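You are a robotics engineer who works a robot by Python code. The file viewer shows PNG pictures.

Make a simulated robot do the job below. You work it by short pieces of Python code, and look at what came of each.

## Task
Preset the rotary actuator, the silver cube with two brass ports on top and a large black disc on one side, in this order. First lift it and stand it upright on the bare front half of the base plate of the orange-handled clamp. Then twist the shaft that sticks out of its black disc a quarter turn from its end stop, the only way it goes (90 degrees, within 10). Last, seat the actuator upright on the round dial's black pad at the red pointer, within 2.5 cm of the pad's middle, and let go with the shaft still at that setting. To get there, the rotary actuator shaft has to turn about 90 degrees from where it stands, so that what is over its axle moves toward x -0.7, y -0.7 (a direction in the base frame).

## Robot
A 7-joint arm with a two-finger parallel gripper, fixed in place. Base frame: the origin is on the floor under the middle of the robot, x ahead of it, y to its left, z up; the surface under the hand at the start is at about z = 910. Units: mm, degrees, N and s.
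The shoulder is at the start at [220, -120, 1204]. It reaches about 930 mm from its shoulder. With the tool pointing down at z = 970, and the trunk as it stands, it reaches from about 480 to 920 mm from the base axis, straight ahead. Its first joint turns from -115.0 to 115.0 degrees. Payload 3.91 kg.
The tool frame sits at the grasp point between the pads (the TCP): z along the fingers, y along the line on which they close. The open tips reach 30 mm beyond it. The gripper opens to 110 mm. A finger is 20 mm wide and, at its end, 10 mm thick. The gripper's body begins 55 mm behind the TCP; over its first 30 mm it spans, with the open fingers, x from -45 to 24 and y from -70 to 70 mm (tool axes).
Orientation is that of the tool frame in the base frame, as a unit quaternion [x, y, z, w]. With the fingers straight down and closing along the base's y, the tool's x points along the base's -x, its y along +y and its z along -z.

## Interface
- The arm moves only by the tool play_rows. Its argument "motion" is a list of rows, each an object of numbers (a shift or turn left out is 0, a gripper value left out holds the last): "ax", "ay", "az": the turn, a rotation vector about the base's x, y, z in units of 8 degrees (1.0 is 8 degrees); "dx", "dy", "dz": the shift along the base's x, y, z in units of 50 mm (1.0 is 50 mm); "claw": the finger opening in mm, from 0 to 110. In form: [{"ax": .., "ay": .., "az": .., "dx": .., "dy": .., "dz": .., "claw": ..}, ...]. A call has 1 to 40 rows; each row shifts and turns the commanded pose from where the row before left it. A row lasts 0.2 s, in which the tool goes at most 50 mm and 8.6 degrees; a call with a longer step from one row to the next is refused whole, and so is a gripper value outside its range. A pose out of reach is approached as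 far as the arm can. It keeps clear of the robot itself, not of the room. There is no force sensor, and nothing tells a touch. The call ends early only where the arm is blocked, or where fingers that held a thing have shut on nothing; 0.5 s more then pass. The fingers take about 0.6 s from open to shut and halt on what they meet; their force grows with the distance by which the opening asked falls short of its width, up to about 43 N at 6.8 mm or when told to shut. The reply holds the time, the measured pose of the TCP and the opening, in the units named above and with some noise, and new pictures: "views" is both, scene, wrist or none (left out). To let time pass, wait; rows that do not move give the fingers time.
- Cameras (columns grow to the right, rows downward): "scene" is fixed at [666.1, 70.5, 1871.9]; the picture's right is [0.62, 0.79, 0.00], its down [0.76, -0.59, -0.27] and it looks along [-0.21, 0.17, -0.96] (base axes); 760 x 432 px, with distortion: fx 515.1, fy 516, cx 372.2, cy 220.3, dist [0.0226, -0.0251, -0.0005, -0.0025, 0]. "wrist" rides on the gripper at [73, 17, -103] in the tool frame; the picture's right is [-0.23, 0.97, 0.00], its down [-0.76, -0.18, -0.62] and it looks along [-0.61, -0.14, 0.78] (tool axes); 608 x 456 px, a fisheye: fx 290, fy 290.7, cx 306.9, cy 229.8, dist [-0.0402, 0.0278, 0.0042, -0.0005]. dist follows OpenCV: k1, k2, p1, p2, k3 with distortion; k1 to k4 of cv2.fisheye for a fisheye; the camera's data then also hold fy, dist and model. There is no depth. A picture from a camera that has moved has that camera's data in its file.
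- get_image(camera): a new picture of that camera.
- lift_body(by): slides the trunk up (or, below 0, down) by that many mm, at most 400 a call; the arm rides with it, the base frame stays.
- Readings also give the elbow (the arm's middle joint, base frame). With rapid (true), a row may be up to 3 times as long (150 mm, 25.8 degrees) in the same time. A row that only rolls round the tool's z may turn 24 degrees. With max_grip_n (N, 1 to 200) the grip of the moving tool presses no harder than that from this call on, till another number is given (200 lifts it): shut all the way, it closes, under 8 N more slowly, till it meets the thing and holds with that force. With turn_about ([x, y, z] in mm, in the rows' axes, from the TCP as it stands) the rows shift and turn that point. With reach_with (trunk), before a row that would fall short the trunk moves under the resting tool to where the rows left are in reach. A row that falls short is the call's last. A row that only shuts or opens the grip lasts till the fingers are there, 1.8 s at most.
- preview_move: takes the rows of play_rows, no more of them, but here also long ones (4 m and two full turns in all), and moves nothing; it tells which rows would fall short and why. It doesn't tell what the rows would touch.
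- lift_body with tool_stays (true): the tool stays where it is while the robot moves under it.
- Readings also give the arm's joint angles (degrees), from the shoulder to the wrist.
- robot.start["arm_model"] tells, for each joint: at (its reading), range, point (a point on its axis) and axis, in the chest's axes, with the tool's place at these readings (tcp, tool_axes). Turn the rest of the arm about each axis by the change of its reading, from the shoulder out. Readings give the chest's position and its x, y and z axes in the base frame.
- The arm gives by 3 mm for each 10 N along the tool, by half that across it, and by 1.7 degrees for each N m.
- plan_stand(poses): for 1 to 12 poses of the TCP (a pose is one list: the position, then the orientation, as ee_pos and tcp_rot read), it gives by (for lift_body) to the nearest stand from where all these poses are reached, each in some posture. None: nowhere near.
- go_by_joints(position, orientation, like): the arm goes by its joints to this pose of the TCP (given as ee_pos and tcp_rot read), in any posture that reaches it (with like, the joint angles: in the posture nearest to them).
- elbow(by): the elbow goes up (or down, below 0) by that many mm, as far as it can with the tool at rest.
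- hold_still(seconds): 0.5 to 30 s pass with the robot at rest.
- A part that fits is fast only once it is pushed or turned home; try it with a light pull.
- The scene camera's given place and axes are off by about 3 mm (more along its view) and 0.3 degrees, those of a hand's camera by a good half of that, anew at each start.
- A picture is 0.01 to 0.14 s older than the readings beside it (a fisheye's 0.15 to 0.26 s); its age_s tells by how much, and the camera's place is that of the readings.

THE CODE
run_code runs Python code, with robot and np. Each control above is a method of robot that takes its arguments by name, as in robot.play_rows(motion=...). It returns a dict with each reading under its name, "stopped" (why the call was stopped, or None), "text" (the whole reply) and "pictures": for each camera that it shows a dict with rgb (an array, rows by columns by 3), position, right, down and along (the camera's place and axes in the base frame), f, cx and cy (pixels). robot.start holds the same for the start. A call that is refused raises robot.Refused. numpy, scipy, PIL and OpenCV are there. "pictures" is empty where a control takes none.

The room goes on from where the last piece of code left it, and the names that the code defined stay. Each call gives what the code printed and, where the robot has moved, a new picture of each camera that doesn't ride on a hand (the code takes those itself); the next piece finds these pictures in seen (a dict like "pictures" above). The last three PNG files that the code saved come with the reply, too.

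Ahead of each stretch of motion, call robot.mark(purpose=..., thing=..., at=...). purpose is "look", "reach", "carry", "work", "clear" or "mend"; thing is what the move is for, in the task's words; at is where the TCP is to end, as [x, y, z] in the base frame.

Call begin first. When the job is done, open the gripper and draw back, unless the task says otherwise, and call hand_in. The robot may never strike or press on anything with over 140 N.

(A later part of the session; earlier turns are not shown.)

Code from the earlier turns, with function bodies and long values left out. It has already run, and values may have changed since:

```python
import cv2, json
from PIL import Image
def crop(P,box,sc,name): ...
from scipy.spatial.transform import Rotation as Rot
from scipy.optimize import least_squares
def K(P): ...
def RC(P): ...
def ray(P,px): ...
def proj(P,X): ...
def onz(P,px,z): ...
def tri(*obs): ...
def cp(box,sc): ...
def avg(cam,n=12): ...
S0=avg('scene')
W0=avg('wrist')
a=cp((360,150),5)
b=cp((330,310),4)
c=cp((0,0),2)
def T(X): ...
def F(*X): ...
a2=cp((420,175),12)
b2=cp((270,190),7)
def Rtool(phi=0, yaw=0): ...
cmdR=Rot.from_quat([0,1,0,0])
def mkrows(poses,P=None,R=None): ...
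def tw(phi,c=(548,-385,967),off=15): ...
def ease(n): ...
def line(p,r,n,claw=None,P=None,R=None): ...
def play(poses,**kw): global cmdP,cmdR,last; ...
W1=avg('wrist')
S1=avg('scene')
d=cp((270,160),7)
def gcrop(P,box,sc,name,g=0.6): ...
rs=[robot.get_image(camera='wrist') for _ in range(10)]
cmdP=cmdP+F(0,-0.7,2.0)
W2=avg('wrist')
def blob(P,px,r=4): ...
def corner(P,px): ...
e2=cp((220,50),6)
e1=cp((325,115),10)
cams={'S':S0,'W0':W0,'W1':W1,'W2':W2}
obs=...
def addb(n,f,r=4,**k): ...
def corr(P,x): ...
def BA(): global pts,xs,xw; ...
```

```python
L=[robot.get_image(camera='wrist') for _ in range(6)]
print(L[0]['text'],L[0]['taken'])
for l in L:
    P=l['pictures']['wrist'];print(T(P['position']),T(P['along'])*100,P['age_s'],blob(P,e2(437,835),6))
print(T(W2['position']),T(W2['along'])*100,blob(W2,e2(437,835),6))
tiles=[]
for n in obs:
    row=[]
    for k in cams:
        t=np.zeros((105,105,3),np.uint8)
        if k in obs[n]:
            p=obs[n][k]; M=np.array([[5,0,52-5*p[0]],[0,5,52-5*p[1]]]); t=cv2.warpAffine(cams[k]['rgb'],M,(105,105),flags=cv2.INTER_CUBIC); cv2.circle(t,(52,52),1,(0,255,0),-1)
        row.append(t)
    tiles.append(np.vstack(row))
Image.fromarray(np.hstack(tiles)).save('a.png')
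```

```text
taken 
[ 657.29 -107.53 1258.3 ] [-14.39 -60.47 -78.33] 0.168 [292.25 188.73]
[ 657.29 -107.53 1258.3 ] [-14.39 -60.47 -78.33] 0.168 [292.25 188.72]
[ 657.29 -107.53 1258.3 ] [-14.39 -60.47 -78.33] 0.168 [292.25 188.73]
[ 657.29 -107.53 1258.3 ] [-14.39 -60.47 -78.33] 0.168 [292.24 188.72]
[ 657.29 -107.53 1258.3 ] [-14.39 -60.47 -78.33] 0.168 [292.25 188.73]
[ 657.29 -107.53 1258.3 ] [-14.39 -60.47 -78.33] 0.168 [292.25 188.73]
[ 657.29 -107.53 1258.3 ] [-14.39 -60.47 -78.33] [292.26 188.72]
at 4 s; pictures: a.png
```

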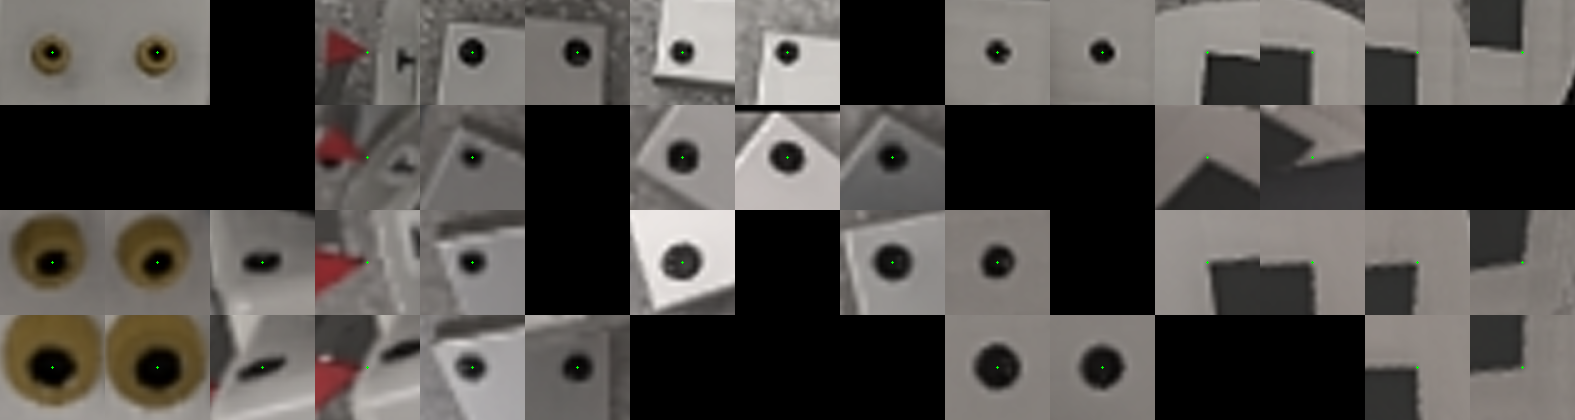

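```python
obs['p2b'].pop('W0',None)
planes=[['p2a','p2b','p3b','p3c'],['ps1','ps2'],['prs1','prs2'],['port1','port2'],['d1','d2']]
def BA(sv=(0.8,0.15),verbose=True):
    global xs,xw,pts,C
    names=list(obs); wk=[k for k in cams if k[0]=='W']; o=12+6*len(wk)
    X0=np.concatenate([np.zeros(o)]+[tri(*[(cams[k],p) for k,p in obs[n].items()])[0] for n in names])
    def mk(x): return {k:corr(P,x[:6] if k[0]=='S' else x[6:12]+x[12+6*wk.index(k):18+6*wk.index(k)]) for k,P in cams.items()}
    def res(x):
        C=mk(x)
        r=[x[:o]/np.array([2,2,4,.2,.2,.2,1.2,1.2,2,.12,.12,.12]+([sv[0]]*3+[sv[1]]*3)*len(wk))]
        Xs=x[o:].reshape(-1,3)
        for k in cams:
            ii=[i for i,n in enumerate(names) if k in obs[n]]
            if ii: r.append(((proj(C[k],Xs[ii])-np.array([obs[names[i]][k] for i in ii]))/0.25).ravel())
        for pl in planes:
            z=np.array([Xs[names.index(n),2] for n in pl]); r.append((z-z.mean())/0.3)
        return np.concatenate(r)
    s=least_squares(res,X0); xs,xw=s.x[:6],s.x[6:12]; C=mk(s.x); print(s.x[:o].reshape(-1,6),'rms px',0.25*np.sqrt(np.mean(s.fun[o:]**2)),'cost',s.cost)
    pts={n:s.x[o+3*i:o+3+3*i] for i,n in enumerate(names)}
    if verbose:
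        for n in names: print(n,T(pts[n]),[round(float(np.linalg.norm(proj(C[k],pts[n])[0]-p)),2) for k,p in obs[n].items()])
BA()
Rt0=Rot.from_quat([0,1,0,0]); camT=Rt0.inv().apply(W0['position']-np.array([328,353,1228.])); print(camT)
RcT=RC(corr(W0,np.zeros(6)))@Rt0.as_matrix()
def tcp_of(P):
    R=Rot.from_matrix(RC(corr(P,np.zeros(6))).T@RcT); return P['position']-R.apply(camT),R
def overlay(P,segs,box,sc,name,g=0.8):
    im=Image.fromarray((255*(P['rgb']/255.)**g).astype(np.uint8)).crop(box); im=np.array(im.resize((int(im.width*sc),int(im.height*sc)),Image.BICUBIC))
    for s_ in segs:
        s_=np.array(s_); s_=np.vstack([np.linspace(s_[i],s_[i+1],6) for i in range(len(s_)-1)])
        q=(proj(P,s_)-np.array(box[:2])+.5)*sc-.5
        cv2.polylines(im,[np.round(q*16).astype(np.int32)],False,(255,0,0),1,cv2.LINE_AA,4)
    Image.fromarray(im).save(name)
def fingers(P,wd):
    p,R=tcp_of(P); return [[p+R.apply([x,s*wd/2,z]) for x,z in [(10,-30),(10,30),(-10,30),(-10,-30)]] for s in(1,-1)]
overlay(W2,fingers(W2,98.1),(130,50,510,310),3.5,'a.png')
```

```text
[[ 0.9   0.34 -3.65  0.03 -0.22  0.12]
 [-1.01 -0.6  -0.3   0.02  0.06 -0.04]
 [-0.39  0.23  0.1   0.03  0.02  0.01]
 [ 1.03 -0.03 -0.29 -0.06 -0.03 -0.09]
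 [-1.09 -0.47  0.14  0.05  0.1   0.02]] rms px 0.0979392420783085 cost 11.970641499493702
port1 [ 627.31 -185.83 1114.57] [0.04, 0.15, 0.11]
port2 [ 659.4  -185.64 1114.61] [0.06, 0.04, 0.04]
hole1 [ 614.42 -152.28 1101.9 ] [0.07, 0.05]
red [ 585.27 -177.91 1020.21] [0.34, 0.28, 0.08, 0.26]
ps1 [ 498.69 -384.06  922.35] [0.12, 0.14, 0.14, 0.03]
ps2 [ 737.38 -384.45  922.31] [0.13, 0.13]
prs1 [524.4   13.6  921.46] [0.12, 0.04, 0.1]
prs2 [524.56 192.38 921.46] [0.03, 0.02]
ds0 [619.35 -88.58 922.02] [0.04, 0.03]
d1 [ 721.48 -165.19 1016.06] [0.03, 0.06, 0.05]
d2 [ 721.5  -190.74 1016.07] [0.09, 0.05]
p2a [ 677.64  -81.49 1016.55] [0.41, 0.12, 0.24]
p2b [ 740.11  -81.67 1016.47] [0.26, 0.15]
p3b [ 805.43 -146.87 1016.51] [0.15, 0.16, 0.05]
p3c [ 805.17 -209.18 1016.52] [0.19, 0.06, 0.14]
[  73.    17.2 -103. ]
at 4 s; pictures: a.png
```

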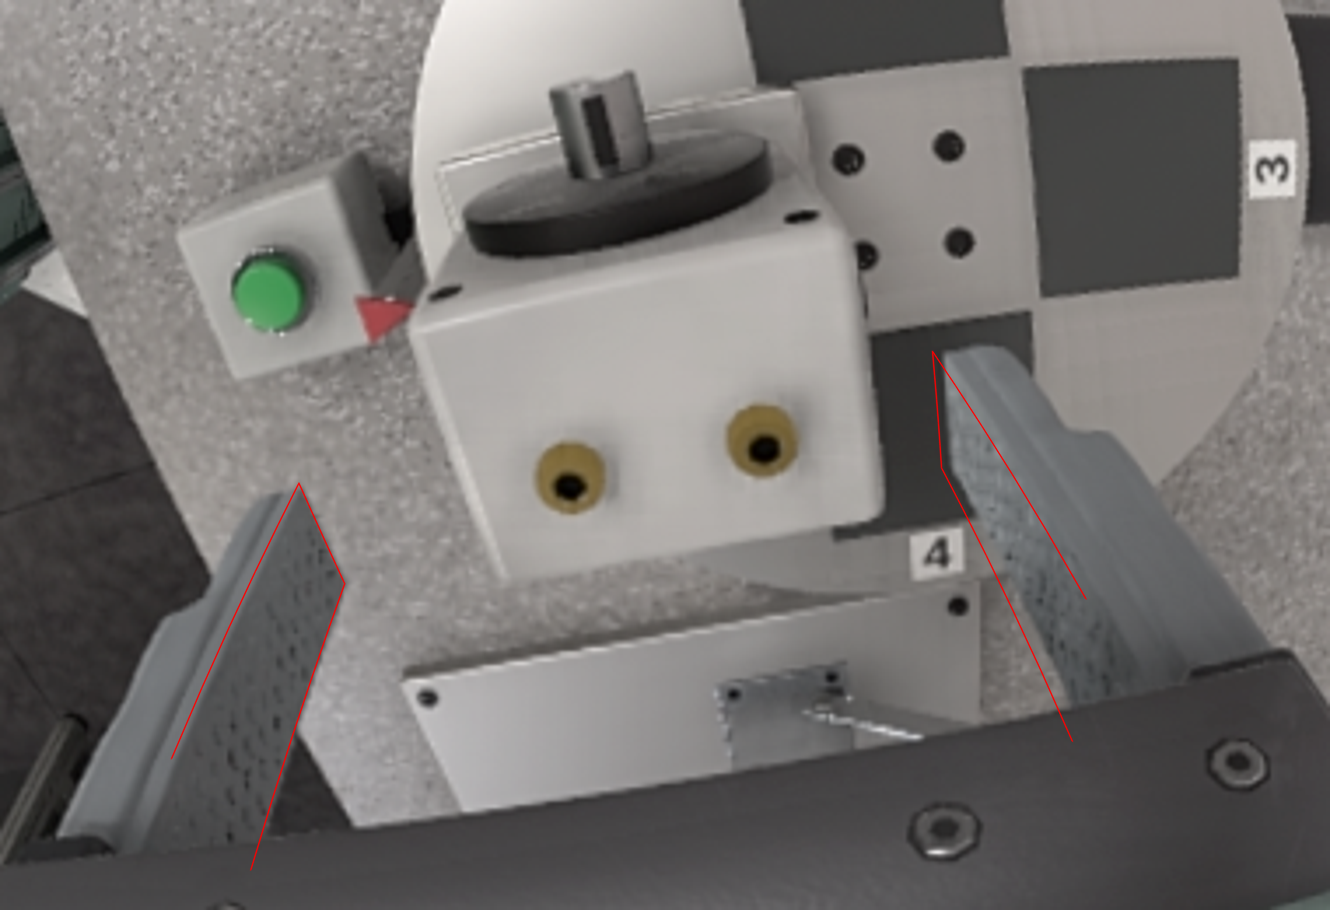

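```python
def onp(P,px,i,val):
    o=T(P['position']);dd=T(ray(P,px)); return o+dd*(val-o[i])/dd[i]
print('boss',[onp(C['W1'],d(*q),2,1071) for q in[(510,150),(532,148),(543,358),(570,355),(503,218),(515,300)]])
print('bossS',[onp(C['S'],a2(*q),2,1071) for q in[(225,425),(262,425),(210,620),(243,622)]])
print('holes',[onp(C['W1'],e1(*q),1,-152.3) for q in[(331,716),(231,377),(815,283)]],onp(C['W2'],e2(834,372),1,-152.3))
print('back holes',[onp(C['S'],a2(*q),1,-206.5) for q in[(262,782),(665,828)]])
print('top',[onp(C['W2'],e2(*q),2,1107.5) for q in[(172,575),(895,400),(325,997),(965,890)]])
print('key',[T(tri((C['W1'],e1(*p)),(C['W2'],e2(*q)))[0]) for p,q in[((607,258),(477,166)),((620,412),(505,285))]])
print('foot',T(tri((C['W1'],e1(88,288)),(C['W2'],e2(215,291)),(C['W0'],b2(358,412)))[0]),T(tri((C['W1'],e1(897,150)),(C['W2'],e2(828,158)))[0]))
def circ(cu,cv,cz,r): return [F(cu+r*np.cos(t),cv,cz+r*np.sin(t)) for t in np.linspace(0,2*np.pi,30)]
def model(cu,cv,cz): return [circ(cu,cv,cz,30),circ(cu,cv+6,cz,30),circ(cu,cv+6,cz,8),circ(cu,cv+23,cz,8)]
m=model(643.4,-152.3,1072)
overlay(C['W2'],m,(250,55,370,145),9,'a.png',0.6);overlay(C['W1'],m,(330,120,430,200),10,'b.png',0.6);overlay(C['S'],m,(430,180,500,230),14,'c.png')
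```

```text
boss [array([ 604.08, -163.1 , 1071.  ]), array([ 606.8 , -163.38, 1071.  ]), array([ 603.37, -194.85, 1071.  ]), array([ 606.96, -195.16, 1071.  ]), array([ 601.62, -172.56, 1071.  ]), array([ 601.15, -185.05, 1071.  ])]
bossS [array([ 602.73, -166.82, 1071.  ]), array([ 607.73, -166.22, 1071.  ]), array([ 602.99, -194.44, 1071.  ]), array([ 607.44, -194.19, 1071.  ])]
holes [array([ 614.39, -152.3 , 1101.94]), array([ 614.5 , -152.3 , 1037.47]), array([ 672.19, -152.3 , 1037.9 ])] [ 672.63 -152.3  1102.22]
back holes [array([ 615.93, -206.5 , 1034.26]), array([ 672.4 , -206.5 , 1034.61])]
top [array([ 608.91, -156.38, 1107.5 ]), array([ 677.09, -154.3 , 1107.5 ]), array([ 609.12, -206.43, 1107.5 ]), array([ 677.76, -207.81, 1107.5 ])]
key [array([ 643.87, -129.85, 1077.27]), array([ 643.54, -143.15, 1077.85])]
foot [ 602.71 -144.59 1027.05] [ 685.61 -144.91 1025.02]
at 4 s; pictures: a.png, b.png, c.png
```

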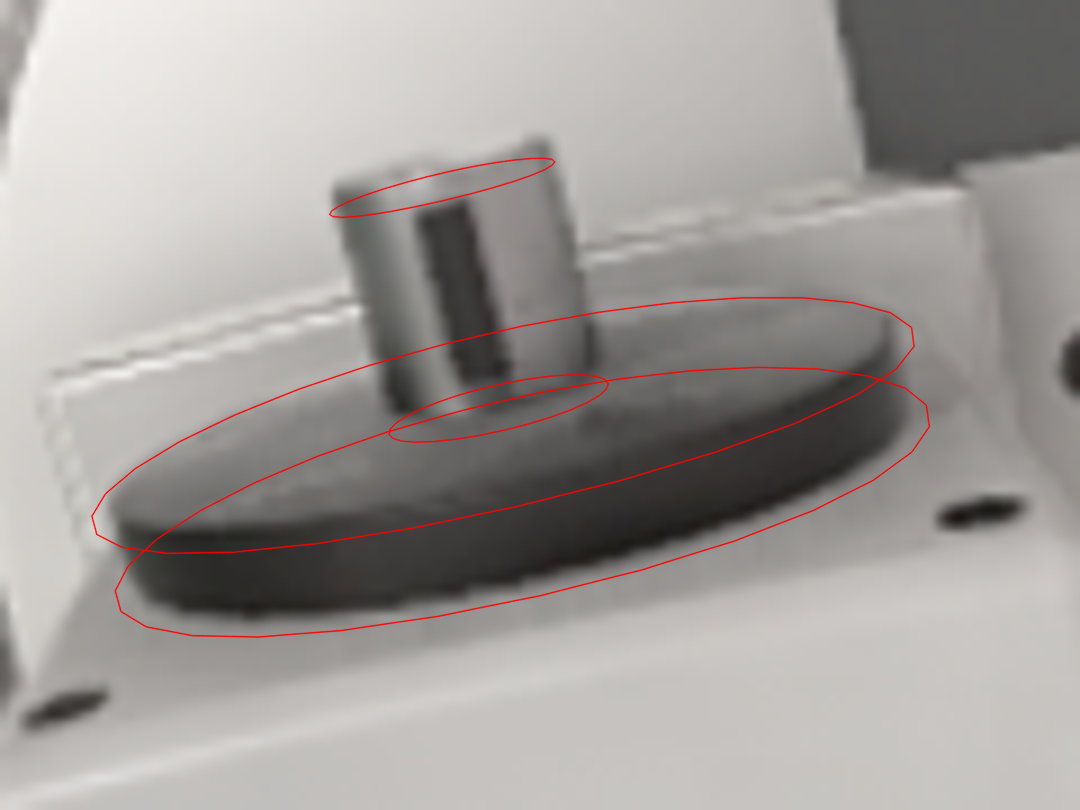

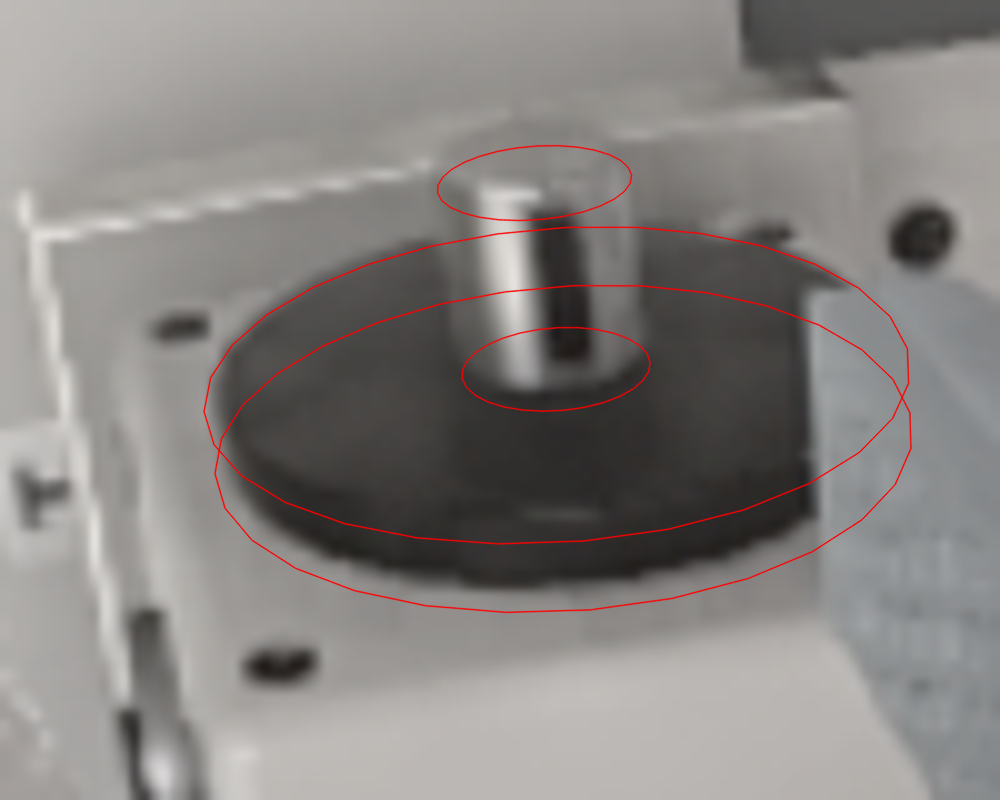

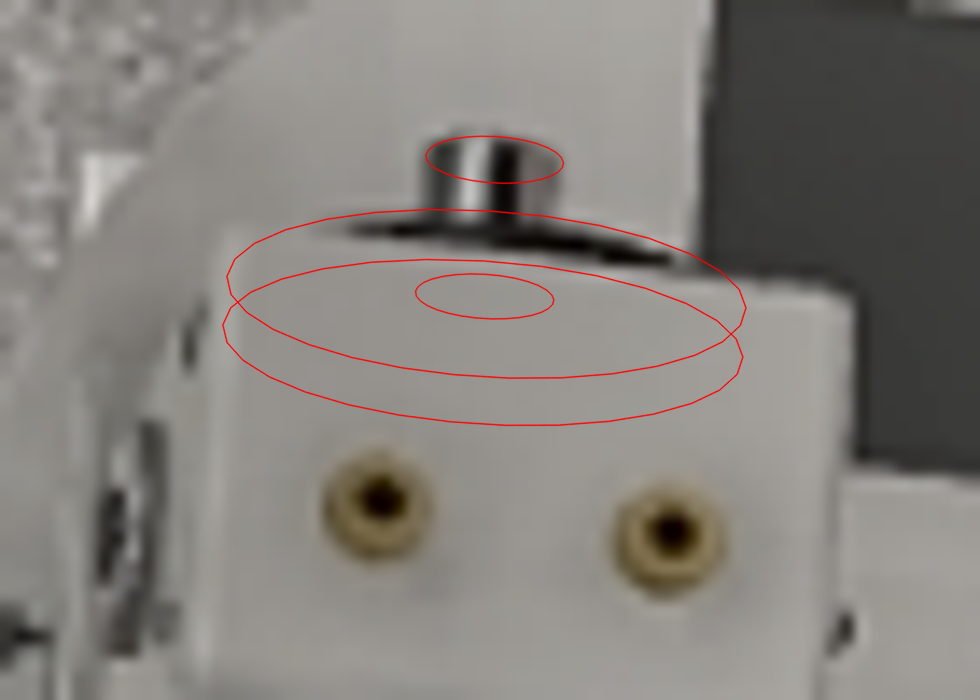

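```python
robot.mark(purpose='reach',thing='rotary actuator',at=F(643.5,-178,1117.5).tolist())
ps=line(F(643.5,-178,1117.5),Rtool(),4)
play(ps+[(ps[-1][0],ps[-1][1],0)])
W3=avg('wrist');crop(W3,(0,0,608,456),2,'a.png');gcrop(W3,(220,30,380,160),7,'b.png',0.7)
p,R=tcp_of(W3);print(T(p),T(np.degrees((R*cmdR.inv()).as_rotvec())))
```

```text
t 6.3 stopped None uvz [ 642.91 -176.86 1117.  ] cmd [ 643.5 -178.  1117.5] roterr [0.12 0.3  0.05] w 71.5 q [-49.9, 39.3, 2.4, 83.6, -1.6, 57.3, 97.5] elbow [ 345.06 -216.26 1477.1 ]
[ 642.67 -178.41 1118.55] [0.21 0.38 0.05]
at 6 s; pictures: scene, a.png, b.png
```

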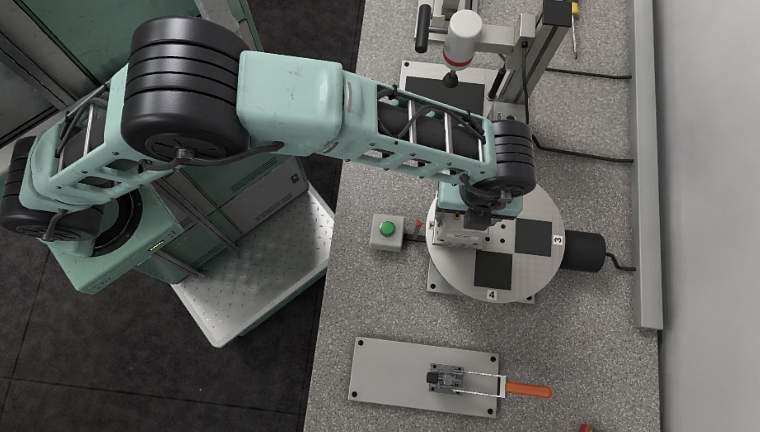

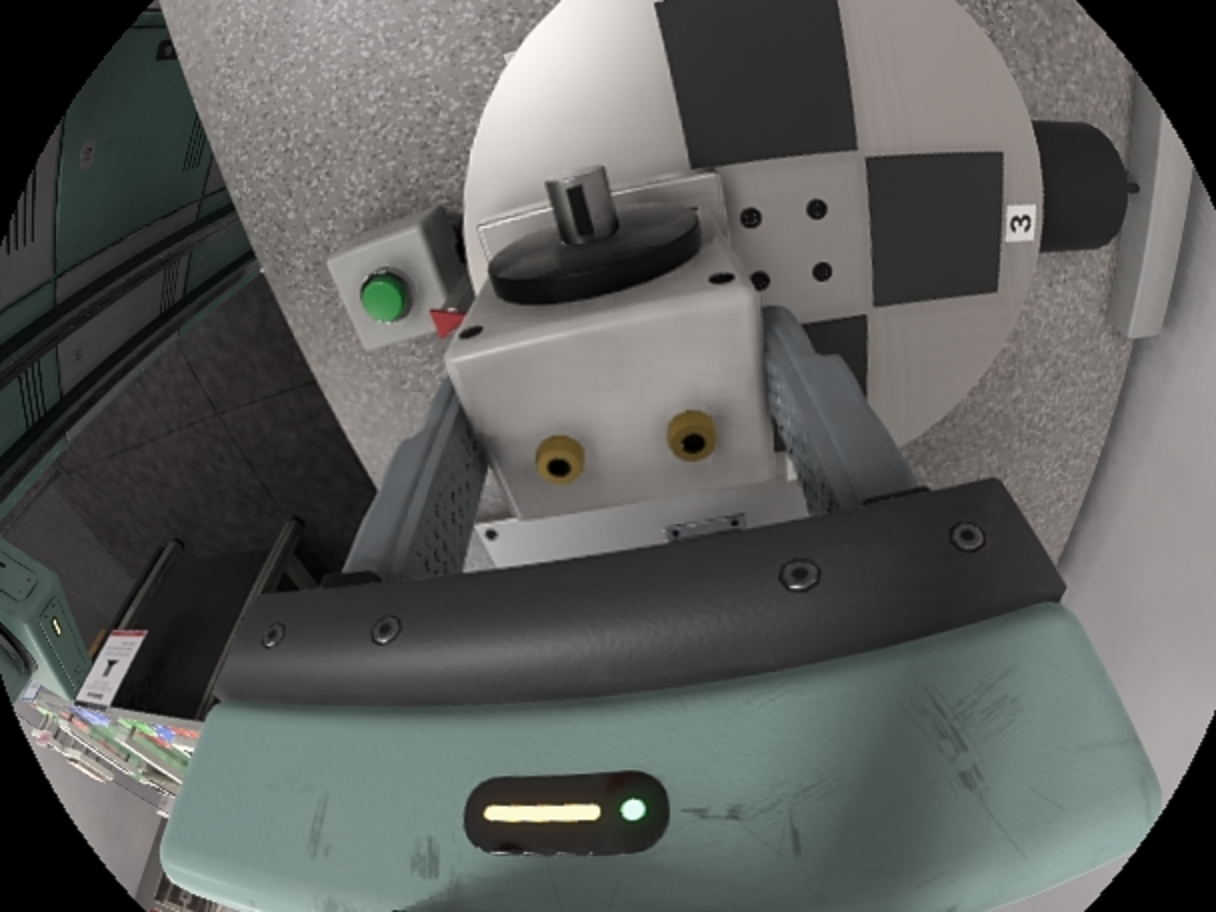

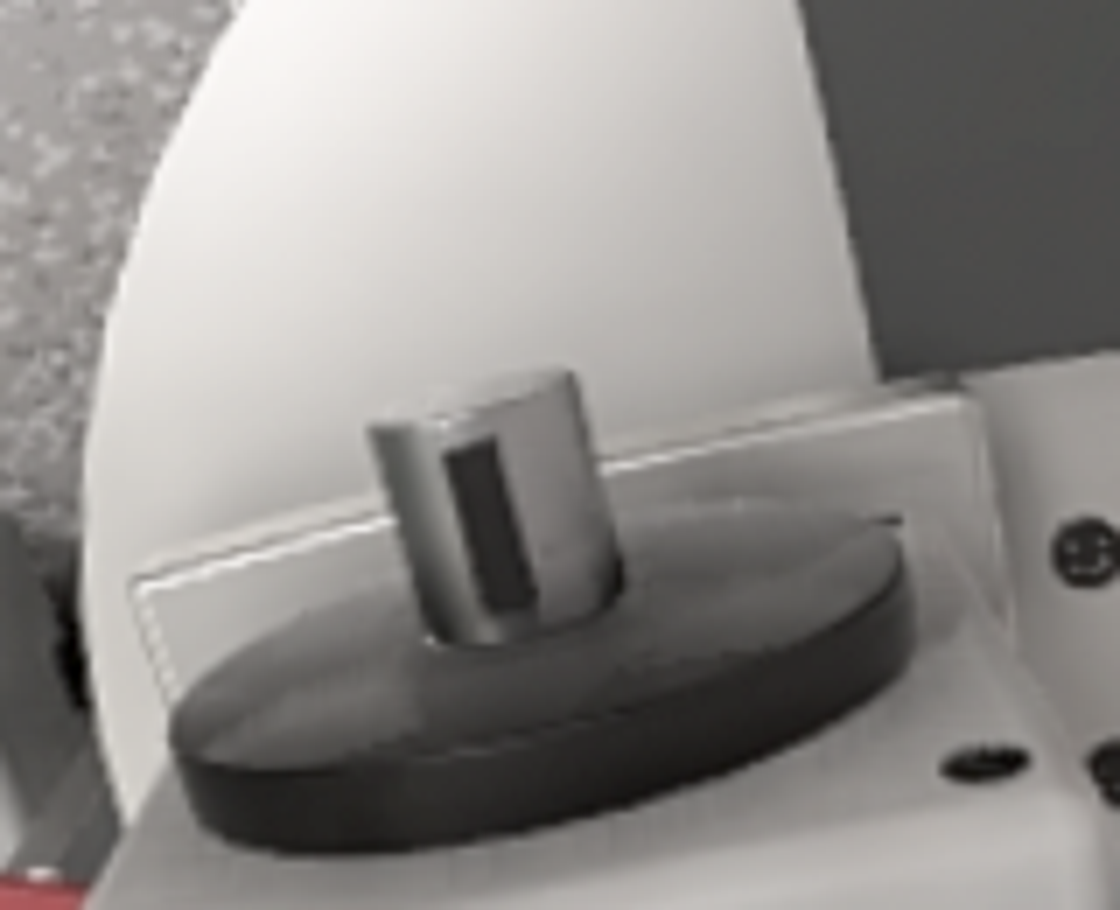

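```python
from scipy.interpolate import PchipInterpolator
print([T(onz(C['S'],b(*q),922)) for q in[(105,108),(677,175),(664,432),(74,357)]],[T(onz(C['S'],b(388,270),z)) for z in (1000,1050)])
def path(wps,n,claw=None,start=None):
    # wps: (u,v,z,phi) ; smooth, shape-preserving
    W_=np.array([list(T(cmdP))+[cur_phi] if start is None else start]+[list(w) for w in wps],float)
    dl=np.sqrt((np.diff(W_[:,:3],axis=0)**2).sum(1)+(4*np.diff(W_[:,3]))**2)**0.75
    s=np.r_[0,np.cumsum(dl)]/dl.sum(); f=PchipInterpolator(s,W_)
    return [(F(*f(t)[:3]),Rtool(f(t)[3]),claw) for t in ease(n)]
cur_phi=0
ps=path([(643.5,-178,1135,0),(615,-215,1155,0),(552,-350,1145,0),(541,-422,1085,0)],13)
for p in ps: print(T(p[0]))
robot.mark(purpose='carry',thing='rotary actuator',at=F(541,-422,1023).tolist())
play(ps)
W4=avg('wrist');S4=avg('scene');crop(W4,(0,0,608,456),2,'a.png');gcrop(W4,(340,70,500,220),7,'b.png',0.7)
p,R=tcp_of(W4);print(T(p),T(np.degrees((R*cmdR.inv()).as_rotvec())))
for P in(W3,W4):print([blob(P,c(*q),7) for q in[(559,466),(693,442),(471,332),(721,278)]])
```

```text
[array([ 489.66, -375.03,  922.  ]), array([ 748.08, -373.96,  922.  ]), array([ 747.89, -482.27,  922.  ]), array([ 489.74, -481.67,  922.  ])] [array([ 614.57, -429.13, 1000.  ]), array([ 609.22, -428.81, 1050.  ])]
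[ 643.5  -178.   1126.21]
[ 643.34 -178.19 1136.5 ]
[ 634.82 -188.44 1147.05]
[ 618.25 -210.13 1154.66]
[ 602.84 -235.09 1154.66]
[ 585.11 -267.55 1153.18]
[ 568.17 -303.1  1150.57]
[ 555.66 -336.1  1147.02]
[ 549.4  -362.4  1141.32]
[ 545.13 -384.04 1127.44]
[ 542.44 -401.32 1110.43]
[ 541.24 -414.02 1095.3 ]
[ 541. -422. 1085.]
t 9.4 stopped None uvz [ 540.31 -421.36 1084.8 ] cmd [ 541. -422. 1085.] roterr [ 0.15 -0.06  0.09] w 71.5 q [-24.9, 32.7, -1.0, 102.7, 1.1, 44.5, 68.1] elbow [ 291.63 -323.48 1502.8 ]
[ 541.5  -422.09 1083.95] [ 0.25 -0.09 -0.02]
[array([278.97, 233.41]), array([346.3 , 221.37]), array([235.25, 165.75]), array([360.41, 138.86])]
[array([279.01, 233.43]), array([346.31, 221.42]), array([235.22, 165.76]), array([360.31, 138.95])]
at 9 s; pictures: scene, a.png, b.png
```

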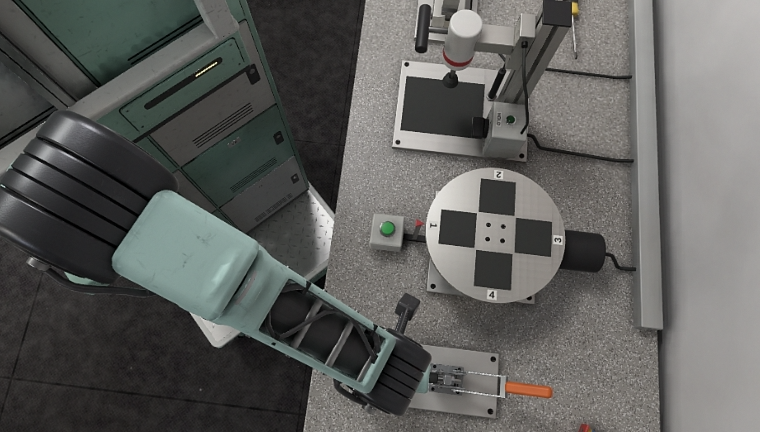

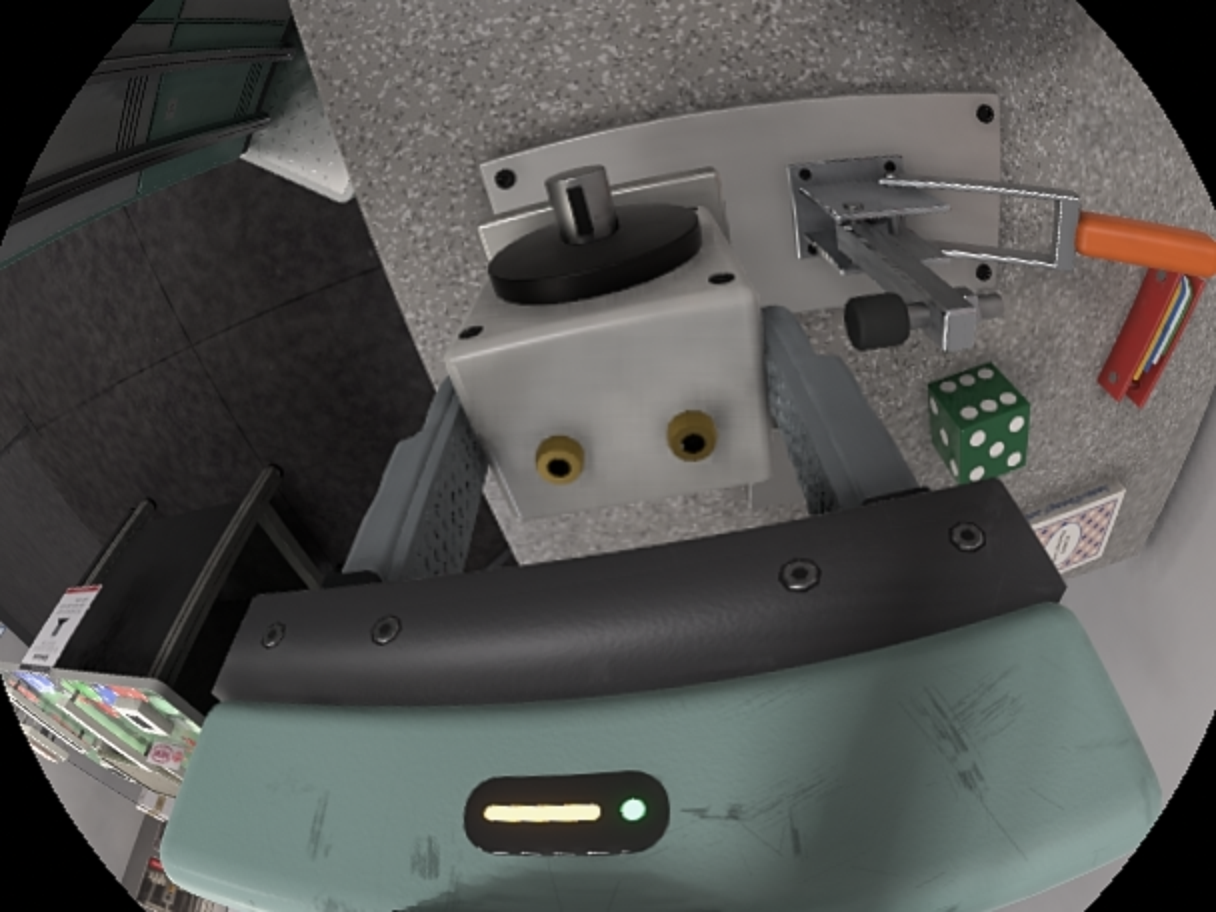

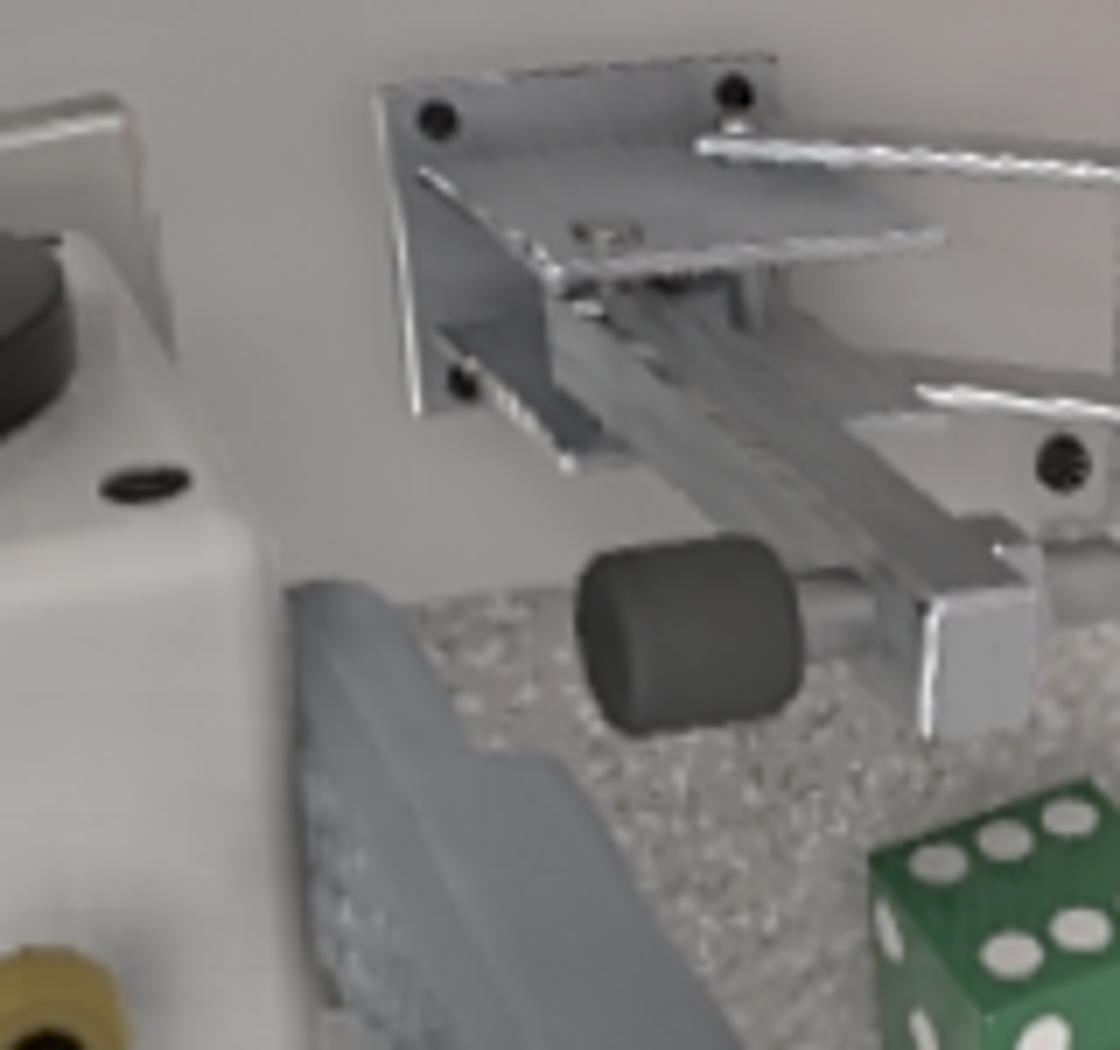

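```python
cams['W4']=W4;cams['W3']=W3
addb('ps1','b',6,W4=c(505,179));addb('ps2','b',6,W4=c(984,114));addb('ps3','b',5,W4=c(983,273),S=b(641,405))
addb('ps1','b',4,W3=c(491,534));addb('d1','b',7,W3=c(817,209));addb('d2','b',7,W3=c(822,271));addb('p3b','c',W3=c(1003,152));addb('p3c','c',W3=c(998,291))
planes[1].append('ps3')
BA()
f4=cp((340,70),7);g=cp((415,350),11)
for n,p,q in[('armtop',g(360,326),f4(978,662)),('rubber',g(190,303),f4(690,637)),('rubberface',g(132,298),f4(605,645)),('cheek',g(560,262),f4(942,237)),('handle',b(692,265),c(1072,198))]:
    X,e=tri((C['S'],p),(C['W4'],q));print(n,T(X),e)
print('pad1',[T(onz(C['S'],corner(S4,q),1016.5)) for q in[(442,210),(477,213),(475,248),(439,244)]])
def boxsegs(p,R,x,y,z):
    L=[[ (x[0],y[0],zz),(x[1],y[0],zz),(x[1],y[1],zz),(x[0],y[1],zz),(x[0],y[0],zz)] for zz in z]+[[(xx,yy,z[0]),(xx,yy,z[1])] for xx in x for yy in y]
    return [[p+R.apply(q) for q in l] for l in L]
def Sc(S): Q=dict(C['S']);Q['rgb']=S['rgb'];return Q
for S_,W_,bx,nm in[(S1,W1,(380,80,520,180),'a.png'),(S0,W0,(320,0,450,100),'b.png')]:
    p,R=tcp_of(W_);overlay(Sc(S_),fingers(W_,110)+boxsegs(p,R,(-24,24),(-70,70),(-55,-85)),bx,9,nm,0.6)
```

```text
[[ 0.87  0.29 -2.44 -0.01 -0.23  0.11]
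 [-1.09 -0.47 -0.4  -0.02  0.03 -0.05]
 [-0.39  0.26  0.17  0.03  0.01 -0.  ]
 [ 0.9  -0.05 -0.25 -0.09 -0.   -0.08]
 [-1.33 -0.59  0.16  0.01  0.13  0.03]
 [-0.12  0.55 -0.28  0.05 -0.02 -0.01]
 [ 0.45 -0.39  0.13 -0.03 -0.07 -0.01]] rms px 0.09523775856415055 cost 13.99480340910721
port1 [ 627.11 -185.35 1114.84] [0.05, 0.15, 0.12]
port2 [ 659.14 -185.17 1114.88] [0.07, 0.05, 0.05]
hole1 [ 614.24 -151.88 1102.18] [0.07, 0.05]
red [ 585.16 -177.37 1020.57] [0.35, 0.29, 0.08, 0.27]
ps1 [ 498.75 -383.06  922.53] [0.08, 0.17, 0.12, 0.03, 0.07, 0.06]
ps2 [ 737.   -383.54  922.46] [0.17, 0.08, 0.05]
prs1 [524.4   13.98 922.05] [0.12, 0.04, 0.1]
prs2 [524.59 192.57 922.04] [0.03, 0.02]
ds0 [619.23 -88.08 922.54] [0.04, 0.03]
d1 [ 721.12 -164.71 1016.51] [0.03, 0.0, 0.09, 0.08]
d2 [ 721.07 -190.19 1016.51] [0.14, 0.04, 0.09]
p2a [ 677.41  -81.1  1016.99] [0.41, 0.1, 0.24]
p2b [ 739.8   -81.29 1016.91] [0.26, 0.16]
p3b [ 805.   -146.42 1016.96] [0.17, 0.17, 0.06, 0.08]
p3c [ 804.74 -208.5  1016.92] [0.24, 0.12, 0.05, 0.18]
ps3 [ 736.76 -471.54  922.48] [0.02, 0.02]
armtop [ 639.96 -427.12 1055.29] [0.02, 0.06]
rubber [ 617.52 -426.96 1044.45] [0.05, 0.13]
rubberface [ 609.75 -427.12 1043.54] [0.14, 0.35]
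cheek [ 680.36 -414.95  978.41] [0.15, 0.29]
handle [ 740.29 -411.02  987.9 ] [0.38, 0.68]
pad1 [array([ 612.75, -146.32, 1016.5 ]), array([ 676.01, -144.66, 1016.5 ]), array([ 675.64, -209.63, 1016.5 ]), array([ 611.88, -207.45, 1016.5 ])]
at 9 s; pictures: a.png, b.png
```

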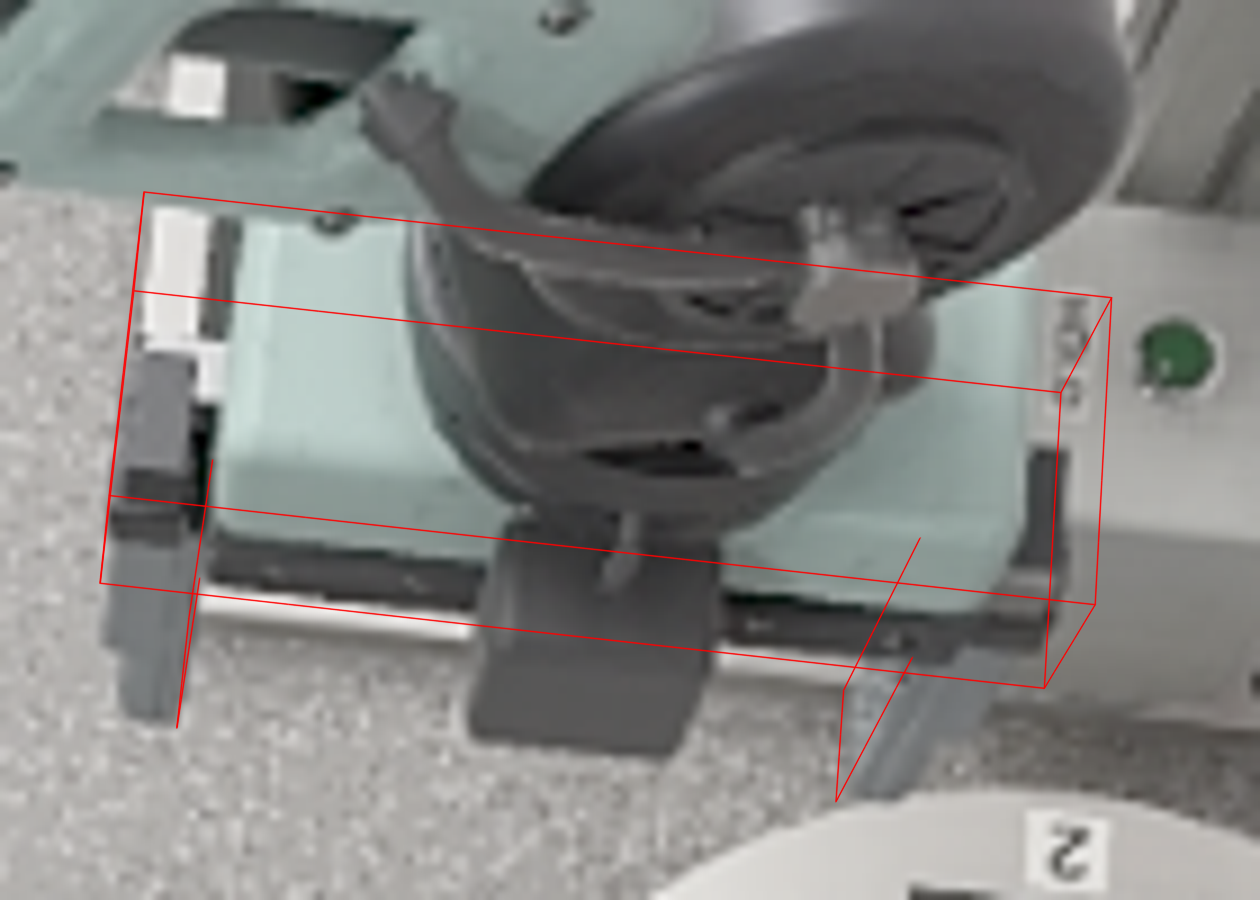

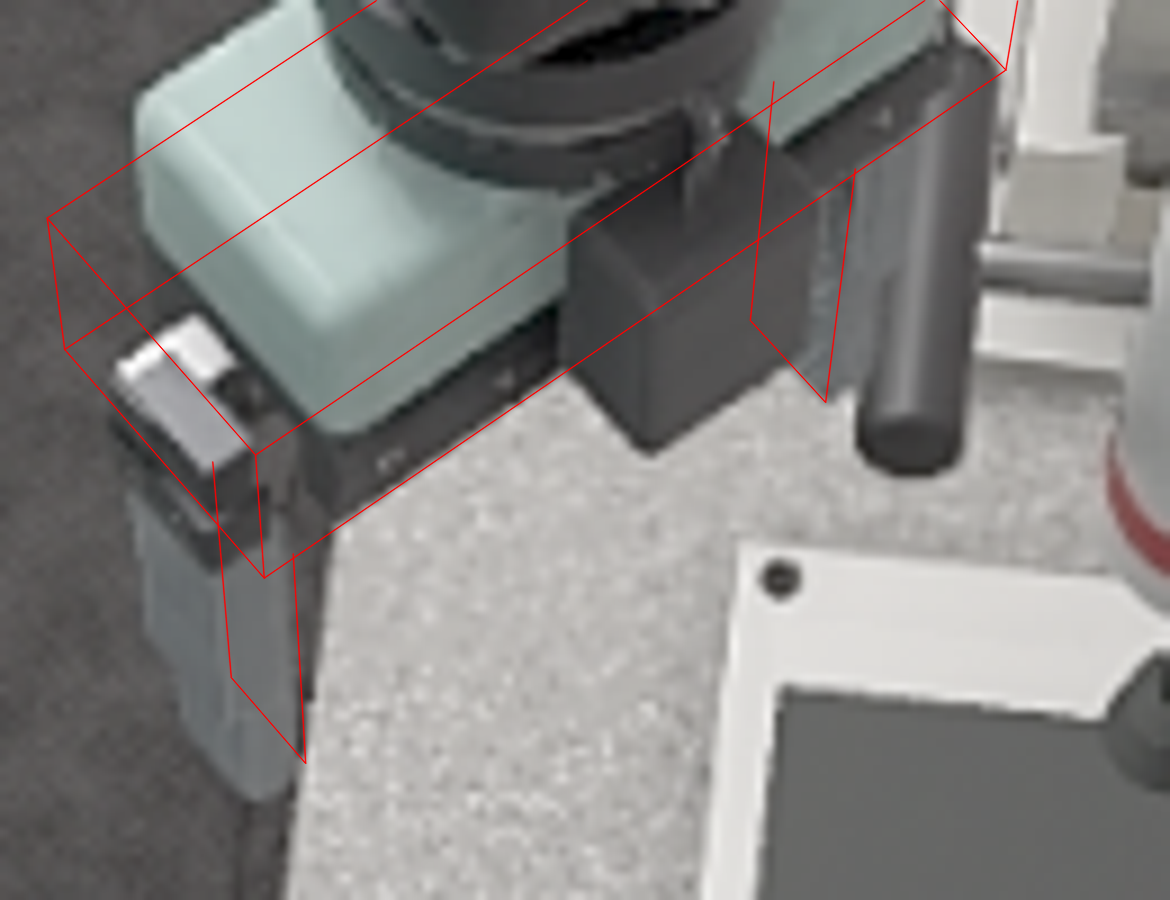

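```python
robot.mark(purpose='carry',thing='rotary actuator',at=F(544,-423,1022.3).tolist())
ps=[(F(*q),Rtool(),None) for q in[(542,-422.3,1072),(543.3,-422.7,1052),(544,-423,1035),(544,-423,1026),(544,-423,1022.3)]]
play(ps)
W5=avg('wrist');p,R=tcp_of(W5);print(T(p),T(np.degrees((R*cmdR.inv()).as_rotvec())))
print([blob(W5,c(*q),7) for q in[(559,466),(693,442),(471,332),(721,278)]])
crop(W5,(0,0,608,456),2,'a.png')
C5=corr(W5,xw)
for n in('ps1','ps2','ps3'):
    q=proj(C5,pts[n])[0];print(n,q,blob(W5,q,7))
```

```text
t 11.0 stopped None uvz [ 542.22 -421.43 1021.5 ] cmd [ 544.  -423.  1022.3] roterr [ 0.15 -0.06  0.09] w 71.5 q [-24.9, 39.2, -1.0, 103.8, 1.4, 36.9, 67.8] elbow [ 322.86 -336.7  1476.4 ]
[ 541.78 -422.22 1022.88] [ 0.16 -0.06  0.06]
[array([279.01, 233.43]), array([346.32, 221.43]), array([235.23, 165.78]), array([360.31, 138.97])]
ps1 [237.04 104.63] [234.72 104.88]
ps2 [531.25  67.42] [530.49  66.7 ]
ps3 [522.79 160.91] [522.36 161.84]
at 11 s; pictures: scene, a.png
```

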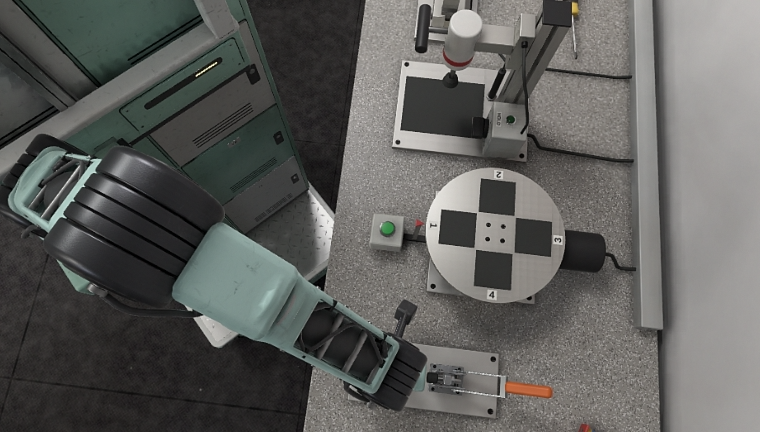

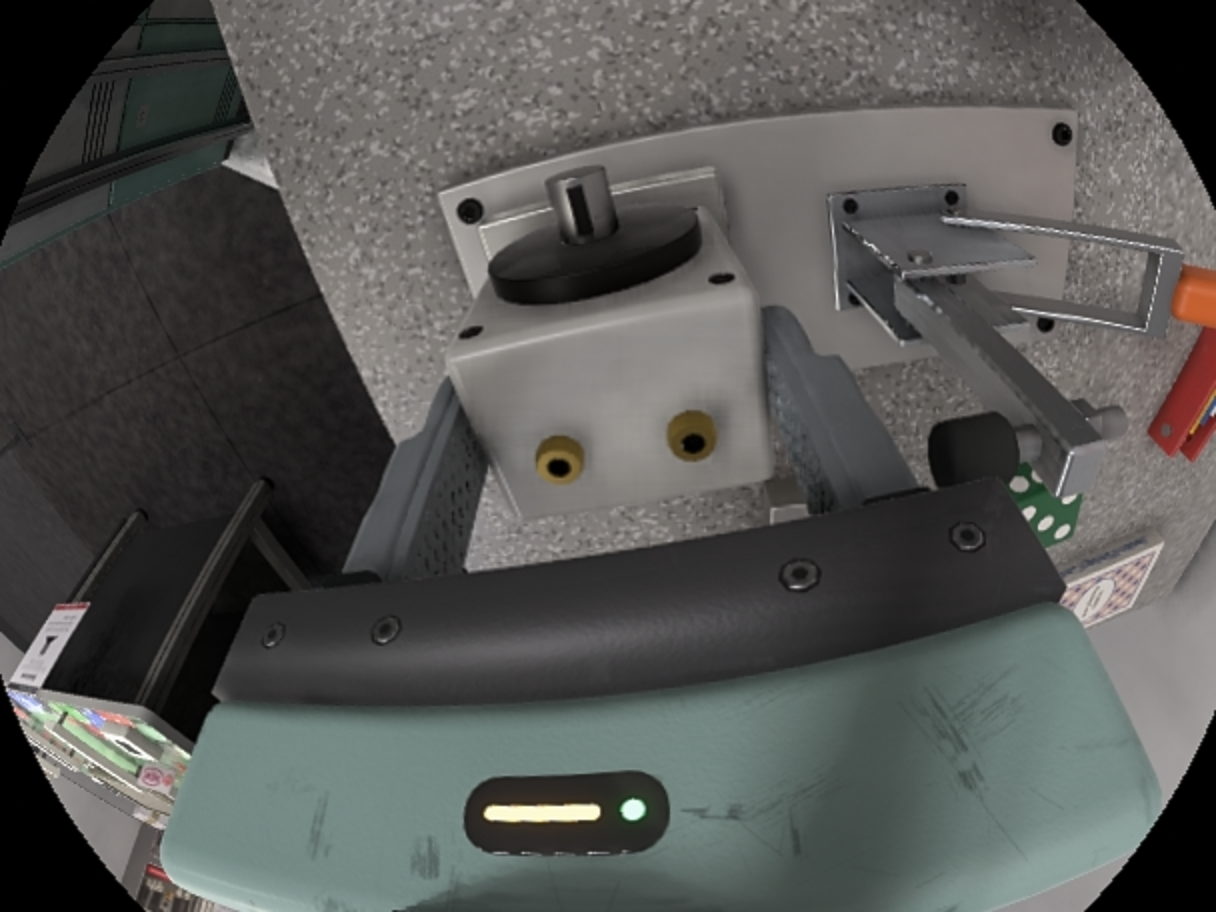

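```python
cams['W5']=W5
addb('ps1','b',8,W5=(234.7,104.9));addb('ps2','b',7,W5=(530.5,66.7))
addb('cs1','b',5,W5=c(850,206),W4=f4(438,120));addb('cs2','b',4,W5=c(951,198),W4=f4(735,92));addb('cs1','b',3,S=g(215,181))
addb('port1','b',7,W3=c(559,466));addb('port2','b',7,W3=c(693,442));addb('hole1','b',8,W3=c(471,332));addb('hole2','b',8,W3=c(721,278))
addb('port1','b',6,W2=e2(437,835));addb('port2','b',6,W2=e2(769,769));addb('hole1','b',6,W2=e2(224,501),W1=e1(331,716));addb('hole2','b',6,W2=e2(834,372))
e3=cp((220,30),7)
obs['keyF']={'W1':e1(607,258),'W2':e2(477,166),'W3':e3(471,445)}
obs['keyB']={'W1':e1(620,412),'W2':e2(505,285),'W3':e3(512,610)}
planes.append(['hole1','hole2']);planes.append(['keyF','keyB'])
BA(sv=(0.8,0.1))
for k in('W3','W4','W5'):
    p,R=tcp_of(corr(C[k],-xw));print(k,T(p),T(np.degrees((R*cmdR.inv()).as_rotvec())))
hv=T(pts['hole1'])[1]
print([onp(C['W1'],blob(W1,e1(231,377),4),1,hv)])
def model(cu,cv,cz,t=6.3,l=24.2,rd=29,r=8.1): return [circ(cu,cv,cz,rd),circ(cu,cv+t,cz,rd),circ(cu,cv+t,cz,r),circ(cu,cv+l,cz,r)]
m=model((T(pts['hole1'])[0]+T(pts['hole2'])[0])/2,hv,T(pts['hole1'])[2]-32.3)
overlay(C['W3'],m,(235,70,365,160),9,'a.png',0.6);overlay(C['W1'],m,(330,120,430,200),10,'b.png',0.6)
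```

```text
[[ 0.98  0.35 -2.18 -0.02 -0.2   0.07]
 [-1.17 -0.48 -0.48  0.    0.08 -0.09]
 [-0.41  0.29  0.17  0.01  0.01  0.01]
 [ 0.8   0.21 -0.25 -0.1   0.   -0.03]
 [-1.46 -0.4   0.15  0.    0.14  0.06]
 [-0.48  0.75 -0.5   0.03 -0.01  0.02]
 [ 0.14 -0.81  0.11  0.06 -0.07 -0.07]
 [ 0.9  -0.25  0.25 -0.   -0.02 -0.04]] rms px 0.10871174871867698 cost 23.54222629807861
port1 [ 626.7  -185.33 1115.17] [0.03, 0.11, 0.04, 0.07]
port2 [ 658.81 -185.36 1115.2 ] [0.13, 0.23, 0.06, 0.12]
hole1 [ 613.85 -152.03 1102.21] [0.17, 0.13, 0.16]
red [ 584.73 -177.37 1020.92] [0.34, 0.34, 0.13, 0.27]
ps1 [ 498.16 -382.81  923.06] [0.11, 0.17, 0.07, 0.07, 0.09, 0.14, 0.04]
ps2 [ 736.28 -383.33  922.98] [0.15, 0.08, 0.15, 0.12]
prs1 [524.05  13.85 922.73] [0.11, 0.06, 0.12]
prs2 [524.37 192.24 922.74] [0.03, 0.02]
ds0 [618.73 -88.16 923.07] [0.03, 0.02]
d1 [ 720.67 -164.74 1016.7 ] [0.02, 0.11, 0.07, 0.05]
d2 [ 720.61 -190.2  1016.68] [0.11, 0.06, 0.1]
p2a [ 676.96  -81.24 1017.29] [0.42, 0.12, 0.25]
p2b [ 739.3   -81.44 1017.19] [0.25, 0.15]
p3b [ 804.43 -146.54 1017.24] [0.18, 0.15, 0.02, 0.07]
p3c [ 804.14 -208.57 1017.2 ] [0.26, 0.15, 0.08, 0.18]
ps3 [ 735.92 -471.34  922.99] [0.03, 0.03]
cs1 [ 633.15 -408.21  925.6 ] [0.09, 0.06, 0.08]
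cs2 [ 677.85 -408.66  924.4 ] [0.03, 0.03]
hole2 [ 671.93 -152.09 1102.28] [0.12, 0.15]
keyF [ 643.14 -129.54 1078.42] [0.44, 0.06, 0.27]
keyB [ 642.86 -142.61 1078.55] [0.18, 0.26, 0.32]
W3 [ 643.06 -178.02 1118.03] [0.13 0.29 0.04]
W4 [ 540.97 -422.3  1084.84] [ 0.23 -0.07 -0.01]
W5 [ 542.71 -422.39 1022.53] [ 0.15 -0.11  0.04]
[array([ 614.02, -152.03, 1038.07])]
at 11 s; pictures: a.png, b.png
```

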